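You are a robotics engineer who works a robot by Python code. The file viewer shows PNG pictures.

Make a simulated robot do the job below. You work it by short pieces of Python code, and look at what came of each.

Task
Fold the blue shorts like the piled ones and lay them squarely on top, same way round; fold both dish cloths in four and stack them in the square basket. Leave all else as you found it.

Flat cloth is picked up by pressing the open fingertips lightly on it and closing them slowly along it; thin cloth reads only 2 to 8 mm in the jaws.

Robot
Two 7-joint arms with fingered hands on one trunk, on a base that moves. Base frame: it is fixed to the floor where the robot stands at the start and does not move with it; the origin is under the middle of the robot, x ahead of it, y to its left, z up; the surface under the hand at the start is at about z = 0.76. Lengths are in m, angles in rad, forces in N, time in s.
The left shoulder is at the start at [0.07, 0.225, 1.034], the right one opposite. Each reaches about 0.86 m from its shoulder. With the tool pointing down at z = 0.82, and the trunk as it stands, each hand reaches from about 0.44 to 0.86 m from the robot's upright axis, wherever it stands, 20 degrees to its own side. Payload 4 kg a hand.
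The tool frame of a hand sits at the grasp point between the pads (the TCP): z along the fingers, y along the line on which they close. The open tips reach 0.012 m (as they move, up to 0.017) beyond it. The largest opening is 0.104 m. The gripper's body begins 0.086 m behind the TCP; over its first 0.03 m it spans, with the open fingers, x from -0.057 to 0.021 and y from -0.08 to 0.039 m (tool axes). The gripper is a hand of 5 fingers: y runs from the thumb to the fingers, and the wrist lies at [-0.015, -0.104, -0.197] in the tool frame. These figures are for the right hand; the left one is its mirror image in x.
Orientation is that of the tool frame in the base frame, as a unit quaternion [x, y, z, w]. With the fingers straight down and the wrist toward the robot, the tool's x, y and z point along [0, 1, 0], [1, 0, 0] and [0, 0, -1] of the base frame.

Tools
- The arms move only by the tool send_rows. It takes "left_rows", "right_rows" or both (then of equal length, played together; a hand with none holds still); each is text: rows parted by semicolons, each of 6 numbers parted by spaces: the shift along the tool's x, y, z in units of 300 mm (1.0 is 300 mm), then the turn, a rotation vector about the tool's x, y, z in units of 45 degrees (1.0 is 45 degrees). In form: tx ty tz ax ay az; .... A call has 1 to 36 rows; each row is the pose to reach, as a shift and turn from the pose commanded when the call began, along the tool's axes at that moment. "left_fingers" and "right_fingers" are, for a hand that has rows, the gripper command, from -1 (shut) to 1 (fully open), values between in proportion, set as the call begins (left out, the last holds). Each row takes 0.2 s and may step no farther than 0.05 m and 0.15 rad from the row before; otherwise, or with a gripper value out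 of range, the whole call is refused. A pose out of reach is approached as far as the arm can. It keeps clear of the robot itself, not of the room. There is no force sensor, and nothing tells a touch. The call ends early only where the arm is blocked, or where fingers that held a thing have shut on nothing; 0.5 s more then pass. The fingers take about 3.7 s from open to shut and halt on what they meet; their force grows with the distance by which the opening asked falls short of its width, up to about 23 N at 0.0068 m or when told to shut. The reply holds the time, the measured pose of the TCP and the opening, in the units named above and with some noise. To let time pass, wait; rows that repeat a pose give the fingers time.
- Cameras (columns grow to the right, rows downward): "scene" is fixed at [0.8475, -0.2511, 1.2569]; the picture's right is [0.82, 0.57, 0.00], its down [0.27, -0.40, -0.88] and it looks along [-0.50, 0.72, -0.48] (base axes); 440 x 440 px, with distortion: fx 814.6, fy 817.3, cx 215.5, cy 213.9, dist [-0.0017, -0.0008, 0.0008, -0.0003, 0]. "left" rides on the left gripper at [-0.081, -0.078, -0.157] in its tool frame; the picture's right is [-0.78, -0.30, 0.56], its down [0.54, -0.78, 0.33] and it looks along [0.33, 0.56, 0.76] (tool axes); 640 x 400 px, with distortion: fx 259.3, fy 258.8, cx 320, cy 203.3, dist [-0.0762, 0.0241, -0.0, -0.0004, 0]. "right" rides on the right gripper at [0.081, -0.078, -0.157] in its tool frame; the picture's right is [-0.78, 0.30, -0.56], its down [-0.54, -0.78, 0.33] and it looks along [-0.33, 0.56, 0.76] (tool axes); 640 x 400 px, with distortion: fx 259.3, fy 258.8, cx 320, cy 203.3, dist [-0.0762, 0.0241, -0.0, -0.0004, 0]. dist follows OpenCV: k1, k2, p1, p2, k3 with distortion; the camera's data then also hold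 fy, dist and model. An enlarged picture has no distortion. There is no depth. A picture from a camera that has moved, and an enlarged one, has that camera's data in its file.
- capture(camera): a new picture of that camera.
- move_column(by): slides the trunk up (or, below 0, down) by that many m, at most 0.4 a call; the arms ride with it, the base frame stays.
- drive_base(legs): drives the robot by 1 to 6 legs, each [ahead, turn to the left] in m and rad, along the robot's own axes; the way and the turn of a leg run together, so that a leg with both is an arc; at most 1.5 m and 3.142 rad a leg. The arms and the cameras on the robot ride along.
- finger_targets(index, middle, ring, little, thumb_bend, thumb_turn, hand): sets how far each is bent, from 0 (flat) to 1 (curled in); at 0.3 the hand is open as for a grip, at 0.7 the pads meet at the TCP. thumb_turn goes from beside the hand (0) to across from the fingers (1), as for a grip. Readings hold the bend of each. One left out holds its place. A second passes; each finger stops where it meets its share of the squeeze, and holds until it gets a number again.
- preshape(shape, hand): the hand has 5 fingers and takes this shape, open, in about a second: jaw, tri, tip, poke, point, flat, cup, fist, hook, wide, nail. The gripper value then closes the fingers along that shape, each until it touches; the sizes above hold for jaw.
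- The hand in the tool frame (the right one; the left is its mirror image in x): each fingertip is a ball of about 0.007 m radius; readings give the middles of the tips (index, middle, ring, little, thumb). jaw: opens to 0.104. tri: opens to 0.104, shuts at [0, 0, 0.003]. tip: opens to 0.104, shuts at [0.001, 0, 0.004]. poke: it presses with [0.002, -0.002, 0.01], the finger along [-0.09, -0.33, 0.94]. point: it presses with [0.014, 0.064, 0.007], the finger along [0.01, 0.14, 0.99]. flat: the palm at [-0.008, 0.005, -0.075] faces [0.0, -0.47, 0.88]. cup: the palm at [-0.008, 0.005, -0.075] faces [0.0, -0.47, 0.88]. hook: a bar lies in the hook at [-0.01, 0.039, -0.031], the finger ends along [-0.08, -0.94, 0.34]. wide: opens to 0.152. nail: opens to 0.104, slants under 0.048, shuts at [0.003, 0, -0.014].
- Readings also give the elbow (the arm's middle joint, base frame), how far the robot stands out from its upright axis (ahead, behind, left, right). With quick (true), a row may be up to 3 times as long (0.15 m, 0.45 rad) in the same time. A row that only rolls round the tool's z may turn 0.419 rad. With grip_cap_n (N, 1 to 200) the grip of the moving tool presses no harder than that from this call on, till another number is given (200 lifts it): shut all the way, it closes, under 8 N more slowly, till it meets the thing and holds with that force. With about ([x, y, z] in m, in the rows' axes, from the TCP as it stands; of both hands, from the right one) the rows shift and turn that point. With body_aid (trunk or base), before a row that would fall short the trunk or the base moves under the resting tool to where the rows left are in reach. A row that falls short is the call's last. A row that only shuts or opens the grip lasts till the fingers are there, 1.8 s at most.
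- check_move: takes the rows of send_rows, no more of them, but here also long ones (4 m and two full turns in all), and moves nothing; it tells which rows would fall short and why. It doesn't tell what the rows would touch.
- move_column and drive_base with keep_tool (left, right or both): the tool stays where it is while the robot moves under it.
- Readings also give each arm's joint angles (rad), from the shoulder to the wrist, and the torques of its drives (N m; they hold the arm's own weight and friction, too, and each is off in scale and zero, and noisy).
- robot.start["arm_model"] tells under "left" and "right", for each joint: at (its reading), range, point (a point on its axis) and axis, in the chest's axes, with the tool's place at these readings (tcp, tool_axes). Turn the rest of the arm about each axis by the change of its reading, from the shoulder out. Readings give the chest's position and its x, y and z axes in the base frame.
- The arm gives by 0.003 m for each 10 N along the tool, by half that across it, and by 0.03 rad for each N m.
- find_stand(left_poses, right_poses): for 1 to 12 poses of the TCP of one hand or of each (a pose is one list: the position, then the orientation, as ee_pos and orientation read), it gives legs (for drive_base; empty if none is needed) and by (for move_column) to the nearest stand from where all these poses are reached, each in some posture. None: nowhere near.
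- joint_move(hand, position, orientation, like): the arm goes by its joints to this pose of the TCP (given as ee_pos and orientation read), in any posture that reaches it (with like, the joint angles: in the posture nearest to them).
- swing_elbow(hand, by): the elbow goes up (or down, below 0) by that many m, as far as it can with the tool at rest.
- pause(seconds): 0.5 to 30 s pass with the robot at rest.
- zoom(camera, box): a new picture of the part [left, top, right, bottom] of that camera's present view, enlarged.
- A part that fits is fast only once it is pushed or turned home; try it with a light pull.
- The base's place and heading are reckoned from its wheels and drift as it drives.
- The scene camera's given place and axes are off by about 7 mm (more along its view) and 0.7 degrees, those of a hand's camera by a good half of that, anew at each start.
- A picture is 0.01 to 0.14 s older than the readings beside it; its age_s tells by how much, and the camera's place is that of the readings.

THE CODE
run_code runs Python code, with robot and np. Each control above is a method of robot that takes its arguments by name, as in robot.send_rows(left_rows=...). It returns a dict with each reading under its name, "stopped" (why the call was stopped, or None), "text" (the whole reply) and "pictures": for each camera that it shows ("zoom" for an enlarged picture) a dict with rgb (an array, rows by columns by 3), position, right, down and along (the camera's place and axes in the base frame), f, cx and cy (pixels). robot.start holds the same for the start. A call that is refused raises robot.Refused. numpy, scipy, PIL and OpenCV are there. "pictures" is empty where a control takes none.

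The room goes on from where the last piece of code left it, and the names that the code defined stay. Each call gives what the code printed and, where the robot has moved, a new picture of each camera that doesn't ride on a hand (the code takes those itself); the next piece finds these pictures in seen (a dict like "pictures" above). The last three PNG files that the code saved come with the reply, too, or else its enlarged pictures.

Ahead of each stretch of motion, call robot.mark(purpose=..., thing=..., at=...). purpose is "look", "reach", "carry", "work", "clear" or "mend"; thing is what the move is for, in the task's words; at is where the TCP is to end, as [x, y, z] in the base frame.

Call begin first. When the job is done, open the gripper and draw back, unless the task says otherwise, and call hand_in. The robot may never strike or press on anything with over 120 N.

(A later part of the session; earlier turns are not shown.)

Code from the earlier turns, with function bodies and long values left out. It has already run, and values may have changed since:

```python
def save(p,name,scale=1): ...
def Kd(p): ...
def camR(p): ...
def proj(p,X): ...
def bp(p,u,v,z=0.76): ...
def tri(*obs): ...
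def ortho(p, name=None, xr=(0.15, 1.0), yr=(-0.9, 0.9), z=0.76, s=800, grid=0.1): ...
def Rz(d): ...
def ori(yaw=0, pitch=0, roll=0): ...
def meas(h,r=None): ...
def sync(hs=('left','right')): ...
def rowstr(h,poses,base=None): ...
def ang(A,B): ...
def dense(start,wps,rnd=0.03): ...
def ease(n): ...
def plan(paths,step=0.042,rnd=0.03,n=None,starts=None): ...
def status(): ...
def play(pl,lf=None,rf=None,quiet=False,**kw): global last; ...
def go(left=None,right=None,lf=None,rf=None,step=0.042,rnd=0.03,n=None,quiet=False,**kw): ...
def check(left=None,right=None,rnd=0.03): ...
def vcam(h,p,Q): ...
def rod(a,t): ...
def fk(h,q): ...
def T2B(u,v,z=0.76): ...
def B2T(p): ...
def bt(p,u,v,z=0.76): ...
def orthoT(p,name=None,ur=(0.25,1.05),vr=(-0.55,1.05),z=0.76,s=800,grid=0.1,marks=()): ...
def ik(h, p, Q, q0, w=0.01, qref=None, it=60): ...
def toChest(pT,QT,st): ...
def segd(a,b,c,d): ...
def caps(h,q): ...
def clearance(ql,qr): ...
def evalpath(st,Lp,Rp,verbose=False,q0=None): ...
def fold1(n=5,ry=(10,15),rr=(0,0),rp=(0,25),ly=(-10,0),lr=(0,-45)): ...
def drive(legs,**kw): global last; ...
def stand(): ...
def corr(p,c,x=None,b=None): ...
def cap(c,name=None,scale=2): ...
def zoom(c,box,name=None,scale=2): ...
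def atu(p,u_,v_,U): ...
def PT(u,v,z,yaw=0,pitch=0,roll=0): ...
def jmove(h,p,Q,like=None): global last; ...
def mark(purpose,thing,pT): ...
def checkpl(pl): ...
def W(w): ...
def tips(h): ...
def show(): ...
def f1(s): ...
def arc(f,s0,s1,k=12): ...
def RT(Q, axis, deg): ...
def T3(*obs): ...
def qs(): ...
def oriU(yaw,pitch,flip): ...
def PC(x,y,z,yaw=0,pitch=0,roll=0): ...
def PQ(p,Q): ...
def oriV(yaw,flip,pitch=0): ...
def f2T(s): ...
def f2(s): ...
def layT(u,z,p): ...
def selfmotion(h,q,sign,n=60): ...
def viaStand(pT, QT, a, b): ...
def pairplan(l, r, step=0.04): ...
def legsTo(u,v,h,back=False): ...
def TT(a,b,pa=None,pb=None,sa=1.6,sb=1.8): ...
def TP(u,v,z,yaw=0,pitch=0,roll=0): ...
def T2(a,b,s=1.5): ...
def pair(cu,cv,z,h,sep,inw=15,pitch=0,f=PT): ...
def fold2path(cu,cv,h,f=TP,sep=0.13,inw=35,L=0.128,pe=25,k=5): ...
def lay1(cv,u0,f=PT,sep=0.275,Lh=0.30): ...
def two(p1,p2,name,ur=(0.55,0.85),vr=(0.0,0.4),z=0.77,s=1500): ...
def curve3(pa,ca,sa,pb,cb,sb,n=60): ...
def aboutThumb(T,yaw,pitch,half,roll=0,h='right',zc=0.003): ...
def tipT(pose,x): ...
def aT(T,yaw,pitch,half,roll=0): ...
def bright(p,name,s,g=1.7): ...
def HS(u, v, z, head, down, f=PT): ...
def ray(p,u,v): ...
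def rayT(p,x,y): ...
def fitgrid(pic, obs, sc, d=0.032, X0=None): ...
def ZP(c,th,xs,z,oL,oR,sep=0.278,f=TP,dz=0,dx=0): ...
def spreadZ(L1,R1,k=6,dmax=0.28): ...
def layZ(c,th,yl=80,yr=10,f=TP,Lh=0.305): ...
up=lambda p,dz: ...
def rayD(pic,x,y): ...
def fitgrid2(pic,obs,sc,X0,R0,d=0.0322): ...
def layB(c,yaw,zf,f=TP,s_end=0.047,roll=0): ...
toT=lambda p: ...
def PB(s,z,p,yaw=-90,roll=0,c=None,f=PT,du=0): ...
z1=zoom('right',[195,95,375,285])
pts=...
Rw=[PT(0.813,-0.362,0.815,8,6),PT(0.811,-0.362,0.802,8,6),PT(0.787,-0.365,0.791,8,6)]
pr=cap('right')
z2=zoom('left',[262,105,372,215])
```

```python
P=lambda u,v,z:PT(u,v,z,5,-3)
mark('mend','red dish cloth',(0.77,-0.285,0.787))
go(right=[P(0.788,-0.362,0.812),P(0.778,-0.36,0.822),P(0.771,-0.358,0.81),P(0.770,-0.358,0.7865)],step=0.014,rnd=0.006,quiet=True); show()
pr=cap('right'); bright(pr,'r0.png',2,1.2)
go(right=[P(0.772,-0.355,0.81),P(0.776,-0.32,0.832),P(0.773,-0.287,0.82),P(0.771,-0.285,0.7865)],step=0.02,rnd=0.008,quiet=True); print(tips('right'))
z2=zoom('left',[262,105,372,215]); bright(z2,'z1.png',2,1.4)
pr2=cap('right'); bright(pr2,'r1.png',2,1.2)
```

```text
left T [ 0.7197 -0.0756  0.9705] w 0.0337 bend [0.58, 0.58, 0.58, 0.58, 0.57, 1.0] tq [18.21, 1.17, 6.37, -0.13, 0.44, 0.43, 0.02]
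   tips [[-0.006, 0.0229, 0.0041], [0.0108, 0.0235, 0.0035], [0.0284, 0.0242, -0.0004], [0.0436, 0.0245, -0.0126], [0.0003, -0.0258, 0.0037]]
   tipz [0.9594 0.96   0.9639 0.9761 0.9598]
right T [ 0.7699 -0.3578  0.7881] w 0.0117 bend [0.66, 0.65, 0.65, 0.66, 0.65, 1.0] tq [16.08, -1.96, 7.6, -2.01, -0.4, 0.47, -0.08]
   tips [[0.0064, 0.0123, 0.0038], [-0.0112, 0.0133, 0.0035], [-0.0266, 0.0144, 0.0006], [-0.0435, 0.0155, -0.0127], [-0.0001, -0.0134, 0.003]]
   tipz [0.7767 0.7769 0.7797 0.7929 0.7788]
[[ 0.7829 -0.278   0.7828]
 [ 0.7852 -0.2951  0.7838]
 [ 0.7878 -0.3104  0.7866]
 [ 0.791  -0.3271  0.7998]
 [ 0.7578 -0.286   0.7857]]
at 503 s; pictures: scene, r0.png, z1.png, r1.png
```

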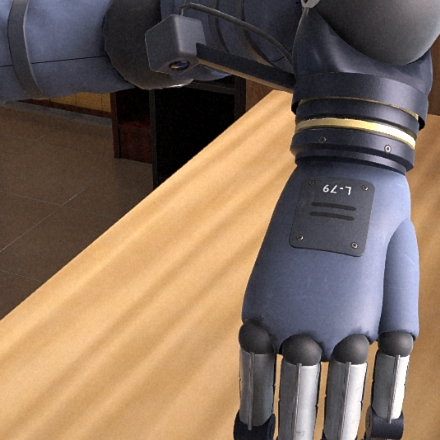

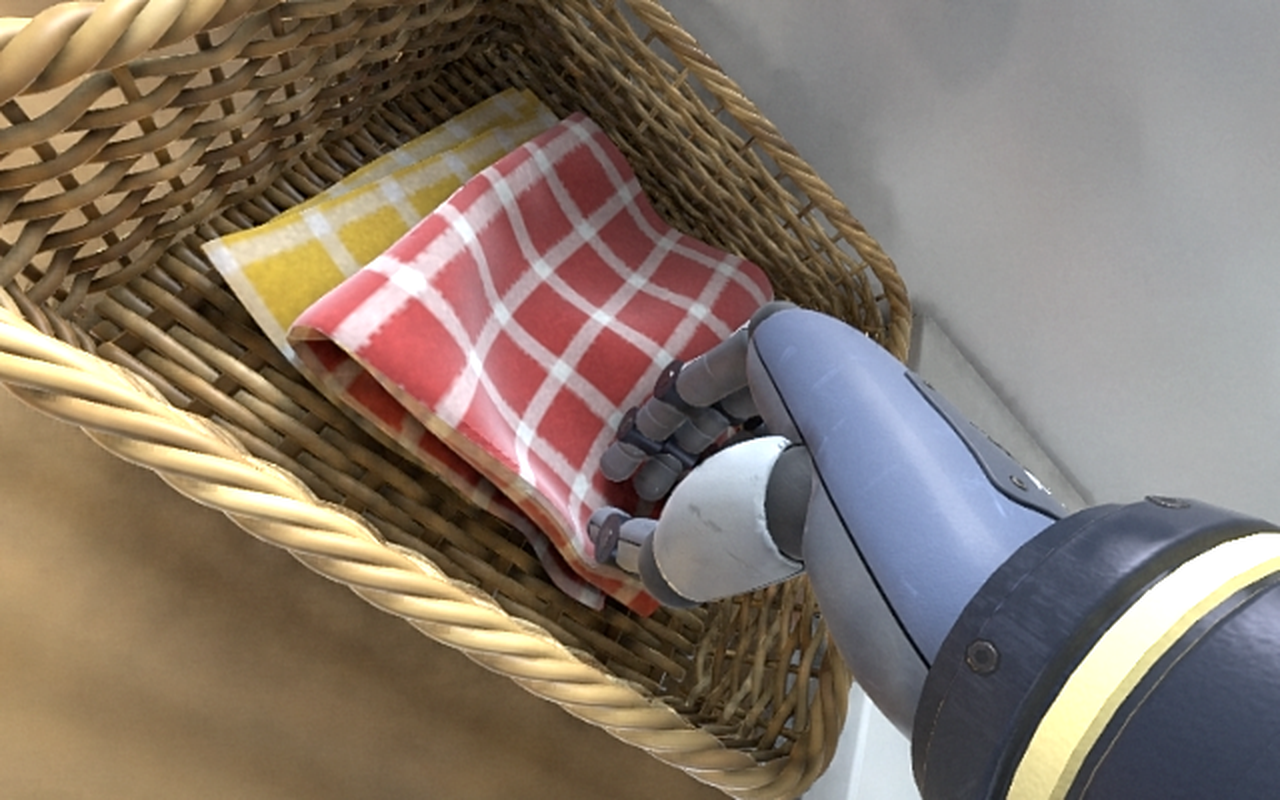

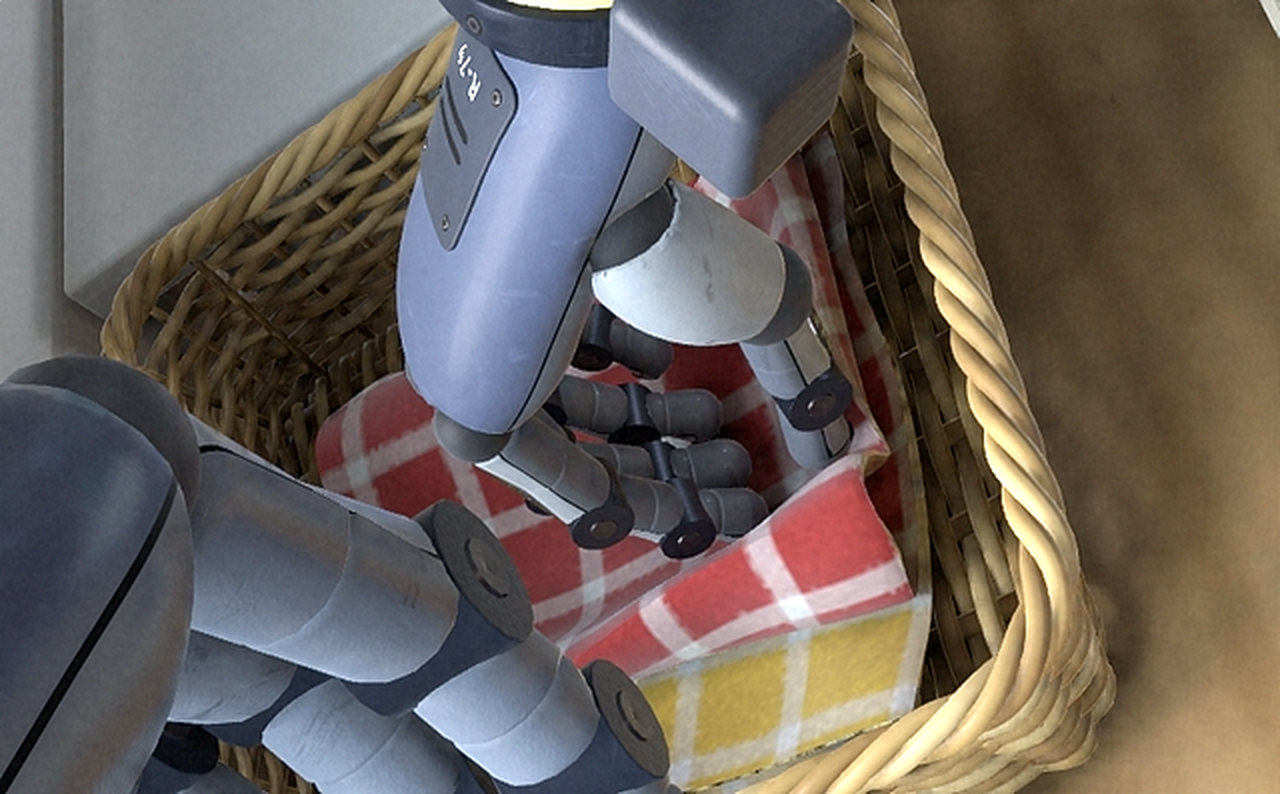

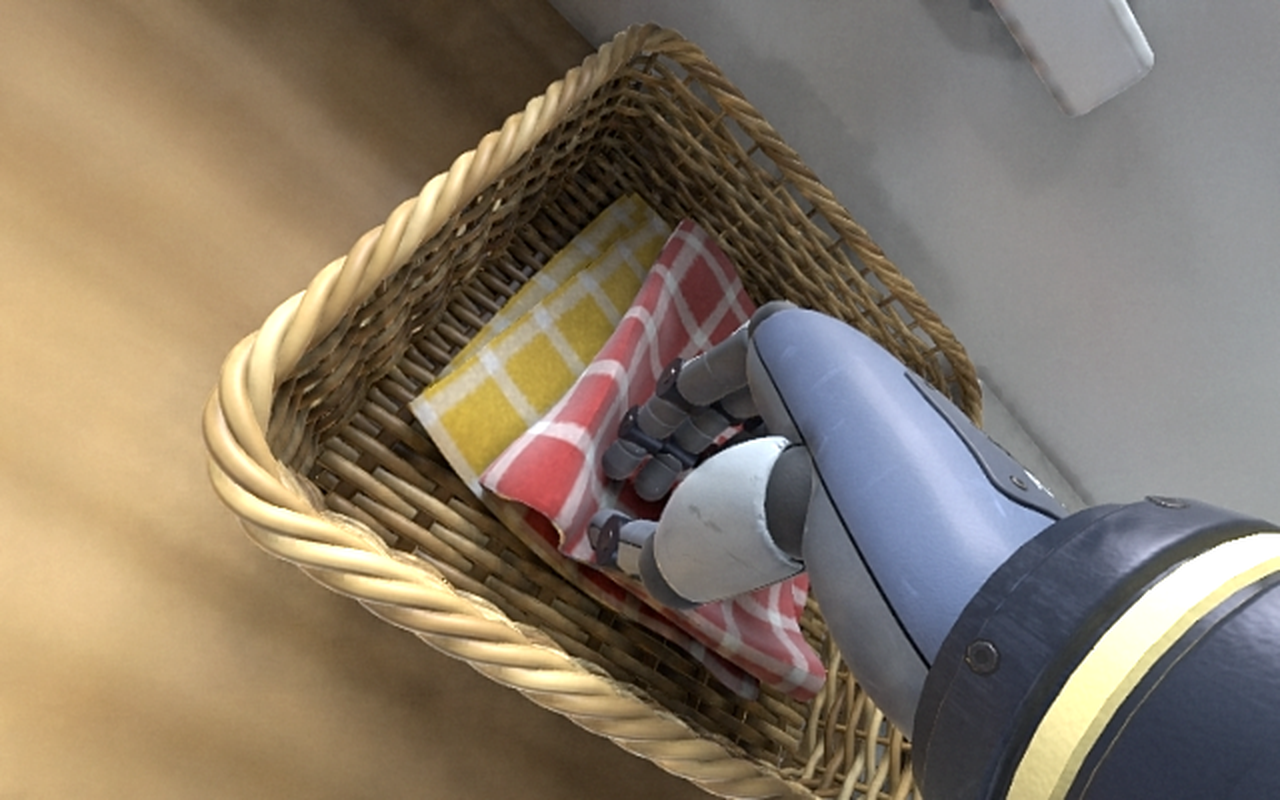

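```python
mark('clear','red dish cloth',(0.81,-0.40,0.90))
go(right=[P(0.774,-0.287,0.83),PT(0.81,-0.40,0.90,8,-8)],step=0.035)
pl_=cap('left'); pr=cap('right'); z1=zoom('right',[90,60,350,300]); bright(z1,'z0.png',2,1.4); z2=zoom('left',[262,105,372,215]); bright(z2,'z1.png',2,1.4)
orthoT(pr,'o.png',(0.68,0.98),(-0.47,-0.17),0.782,2400,0.05)
```

```text
left [0.7229 0.0365 0.9705] err mm [ 0.1 -0.4 -0.1] ang 0.002 w 0.0337 q [1.688, 0.244, -1.304, 1.14, 1.939, -1.363, -0.639] elb [0.448, 0.289, 1.072]
right [ 0.8626 -0.2706  0.9004] err mm [ 0.5 -0.7  0.4] ang 0.005 w 0.0128 q [1.873, 1.038, -1.759, 1.482, 1.484, -1.204, 0.494] elb [0.555, -0.503, 1.081]
t 504.4 base [0.1622, -0.1037, 0.319] chest [0.1648, -0.1055, 1.0294] stopped None
at 504 s; pictures: scene, z0.png, z1.png, o.png
```

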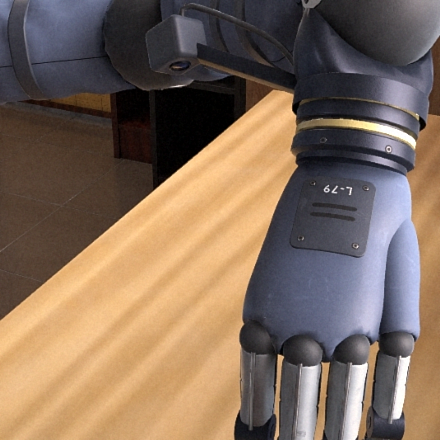

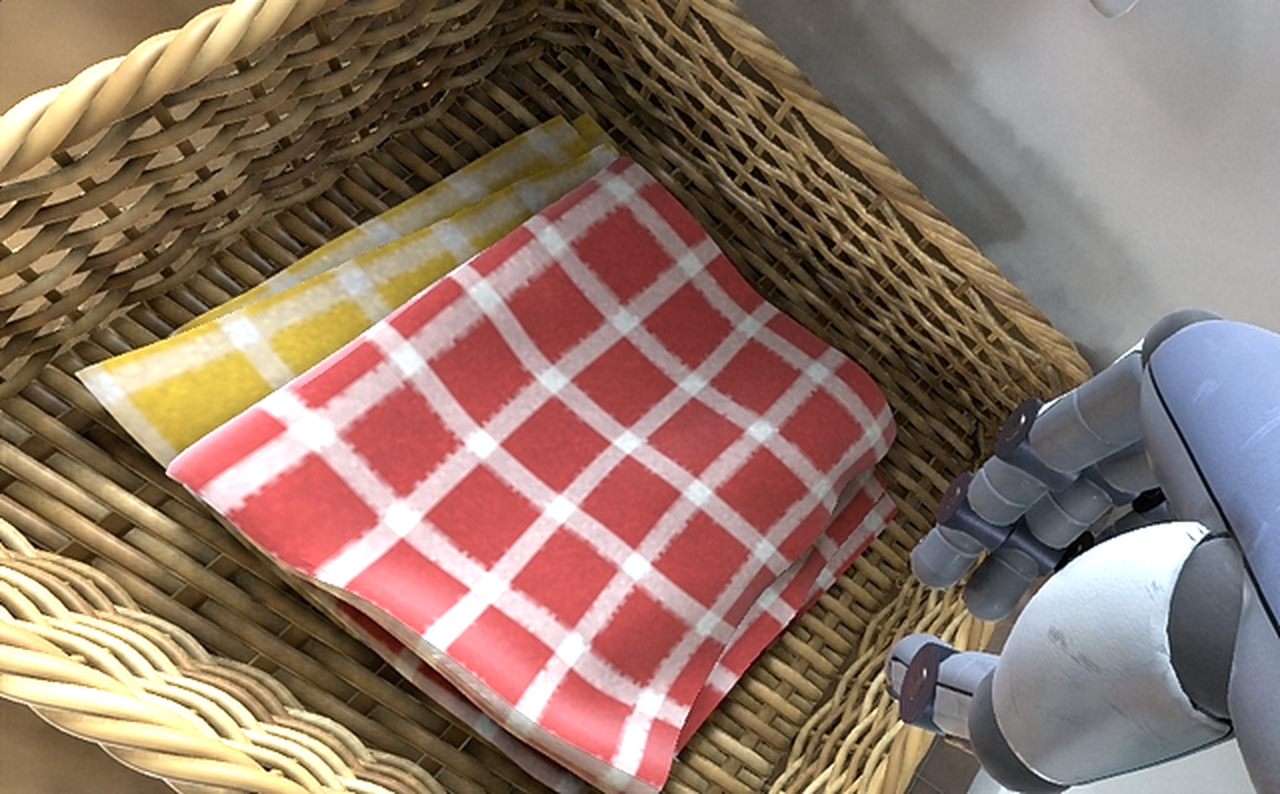

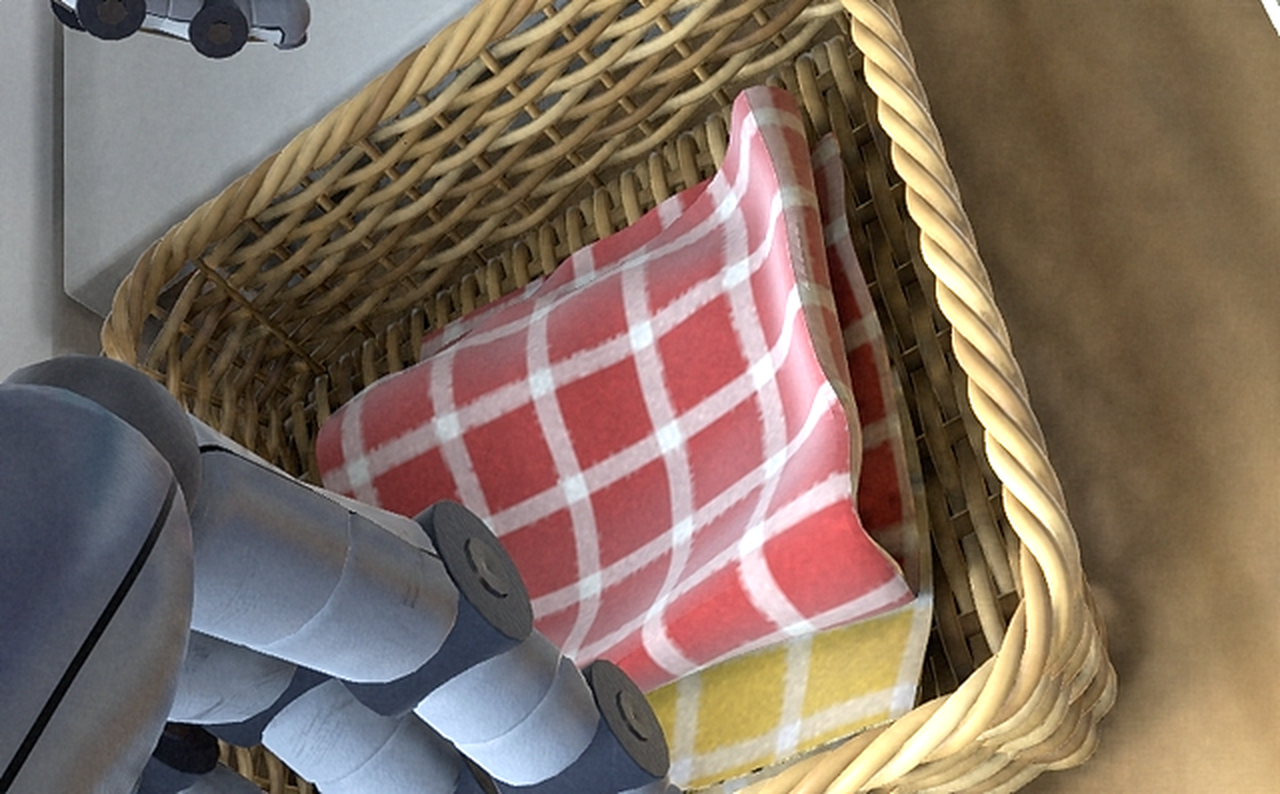

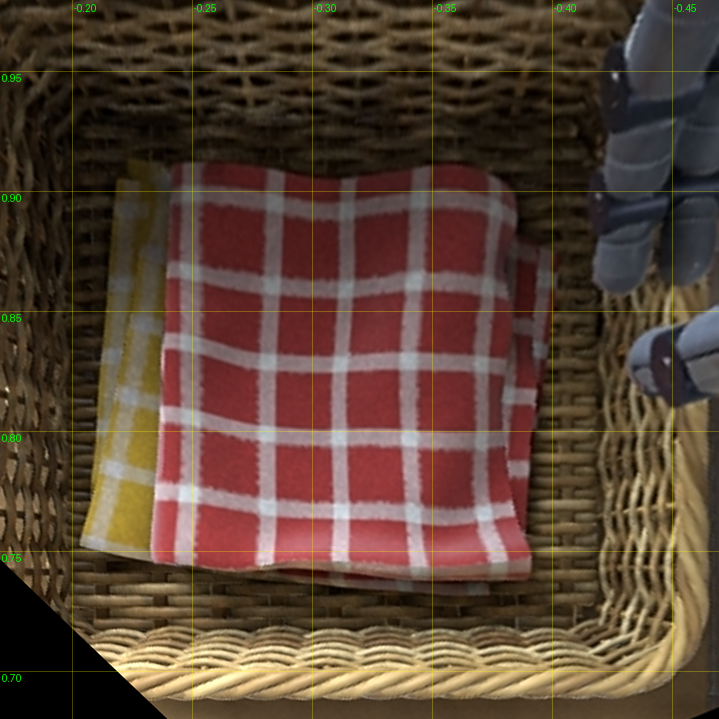

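```python
Rw=[PT(0.76,-0.46,0.97,20,-5),PT(0.64,-0.56,1.02,45,0)]; Lw=[PT(0.60,-0.02,1.02,-70)]
c=check(left=Lw,right=Rw)
if 'every row is in reach' in c['text']:
    mark('clear','dish cloths',(0.64,-0.56,1.02))
    go(left=Lw,right=Rw,lf=1,rf=1,step=0.03)
    pl_=cap('left'); pr=cap('right'); bright(pr,'r0.png',2,1.2); bright(pl_,'l0.png',2,1.2)
    two(pl_,pr,'o.png',(0.28,1.02),(-0.55,-0.08),0.815,1300); show()
```

```text
every row is in reach
left fingertips at the last pose, as now bent (base frame): [[0.602, 0.049, 1.016], [0.617, 0.057, 1.017], [0.632, 0.065, 1.02], [0.646, 0.071, 1.032], [0.584, 0.094, 1.017]]
right fingertips at the last pose, as now bent (base frame): [[0.722, -0.441, 1.016], [0.735, -0.451, 1.016], [0.749, -0.46, 1.02], [0.762, -0.468, 1.033], [0.71, -0.466, 1.017]]
left [0.5961 0.0727 1.0198] err mm [ 0.2 -0.4 -0.2] ang 0.003 w 0.0952 q [1.775, 0.618, -1.25, 1.752, 1.934, -1.325, -0.161] elb [0.366, 0.382, 1.093]
right [ 0.7187 -0.4544  1.0202] err mm [-0.2 -0.2  0.2] ang 0.005 w 0.0979 q [2.056, 1.569, -1.452, 1.562, 1.929, -1.627, -0.508] elb [0.42, -0.606, 1.042]
t 507.2 base [0.1622, -0.1037, 0.319] chest [0.1648, -0.1053, 1.0305] stopped None
left T [ 0.6002 -0.0204  1.0198] w 0.0952 bend [0.31, 0.3, 0.3, 0.31, 0.35, 0.98] tq [14.38, -0.3, 6.59, -2.09, 0.11, 0.61, 0.05]
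   tips [[-0.0064, 0.0587, 0.0027], [0.0113, 0.0593, 0.0037], [0.0285, 0.0598, 0.0006], [0.0434, 0.0553, -0.0195], [-0.0001, -0.0586, 0.0003]]
   tipz [1.0102 1.0093 1.0124 1.0325 1.0124]
right T [ 0.6397 -0.5601  1.0202] w 0.0979 bend [0.31, 0.3, 0.3, 0.33, 0.34, 0.97] tq [9.83, -5.52, 7.48, -0.82, 0.26, 0.65, 0.03]
   tips [[0.0053, 0.0574, 0.0025], [-0.0109, 0.0591, 0.0038], [-0.0268, 0.0596, 0.0005], [-0.0415, 0.0544, -0.0165], [-0.0001, -0.0598, 0.0022]]
   tipz [1.0104 1.0091 1.0124 1.0294 1.0113]
at 508 s; pictures: scene, r0.png, l0.png, o.png
```

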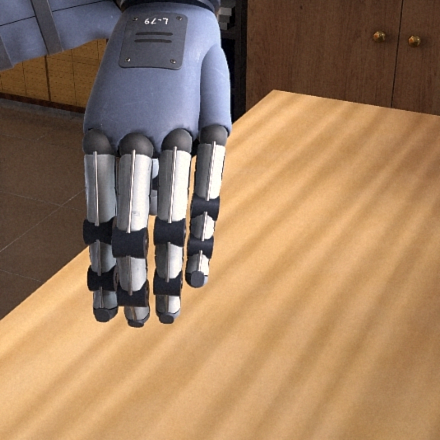

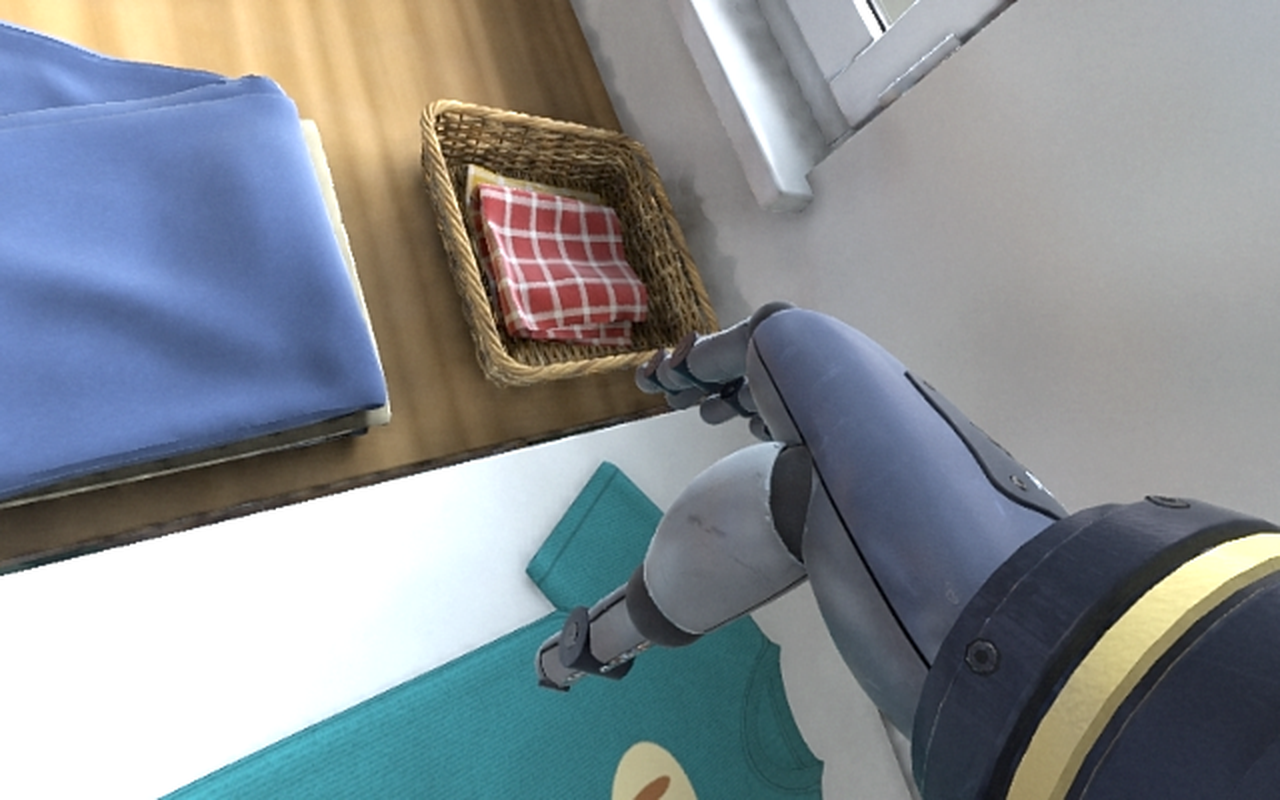

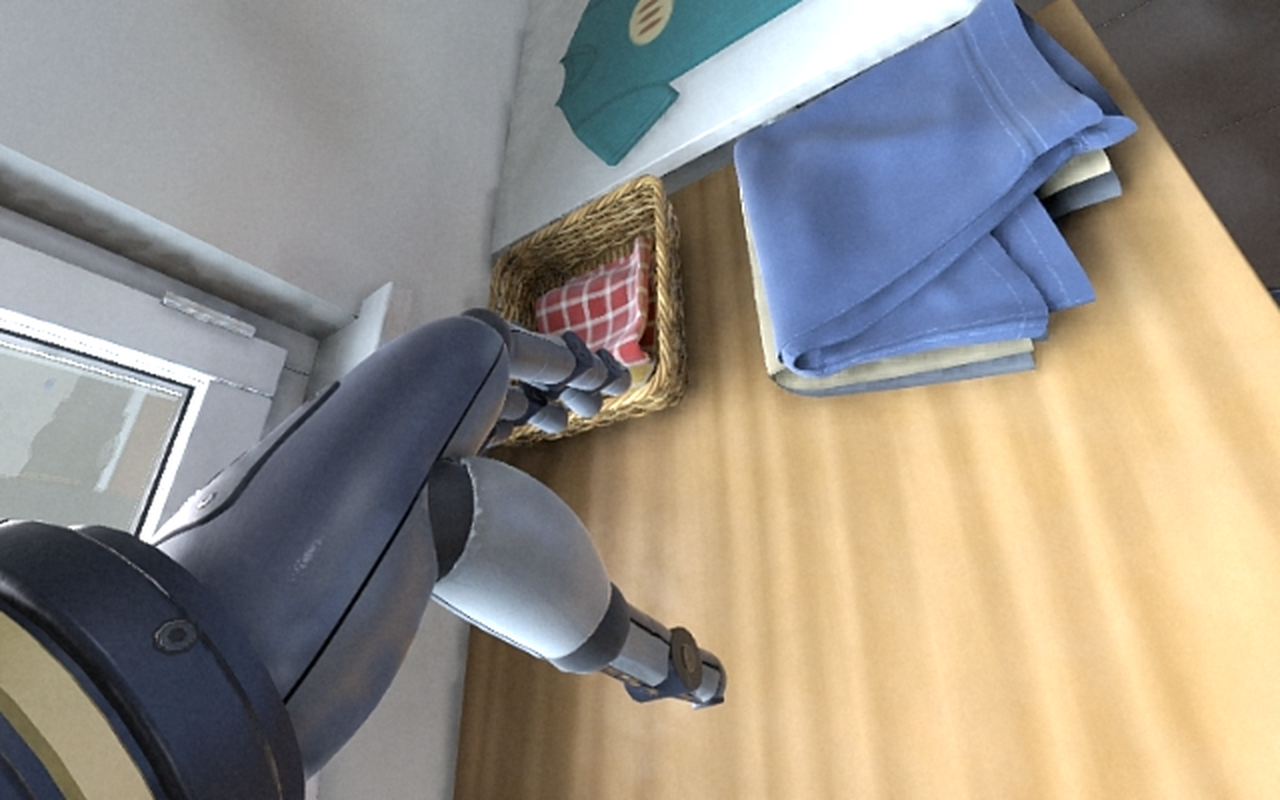

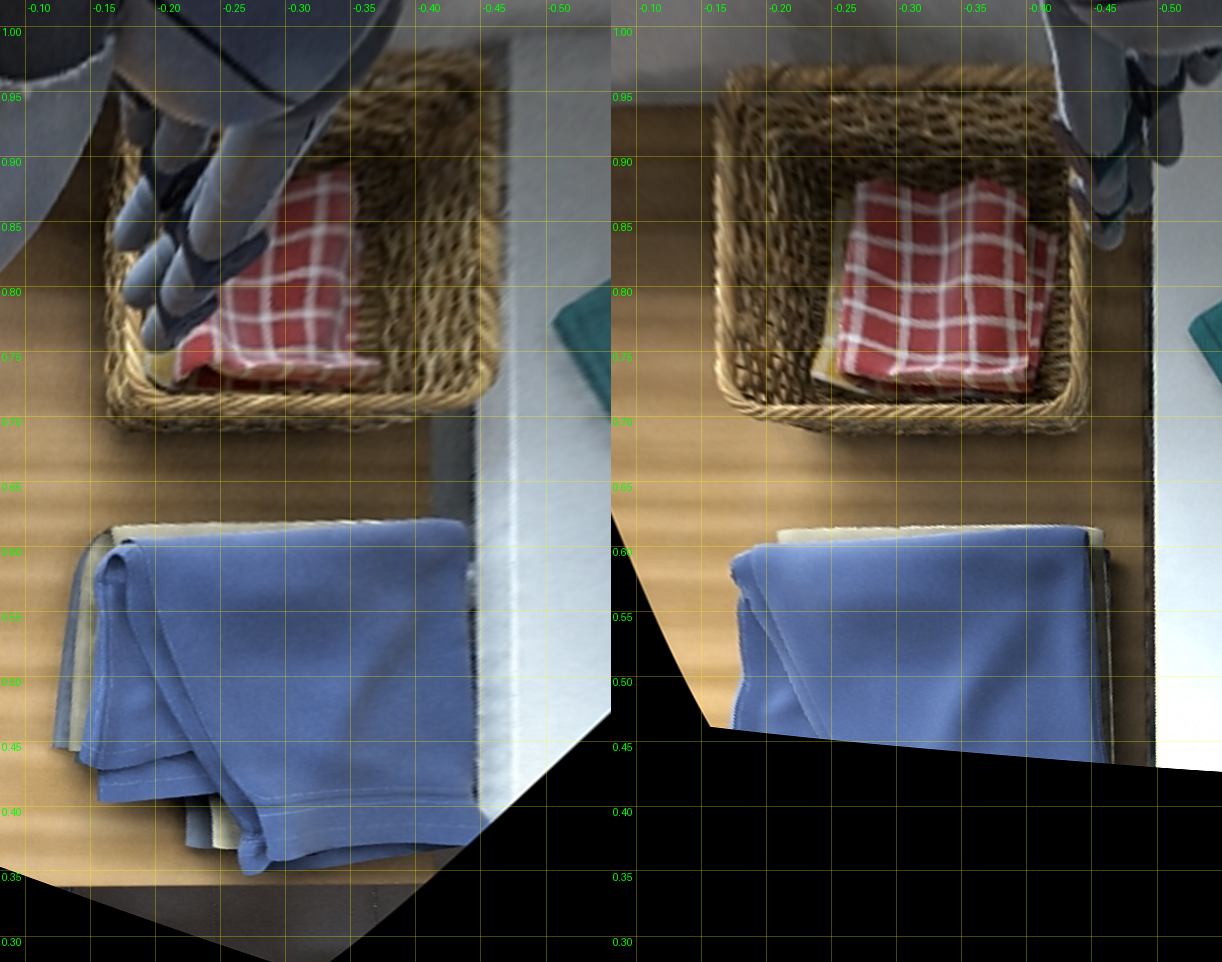

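Request:
hand_in()

```text
Handed in.
```

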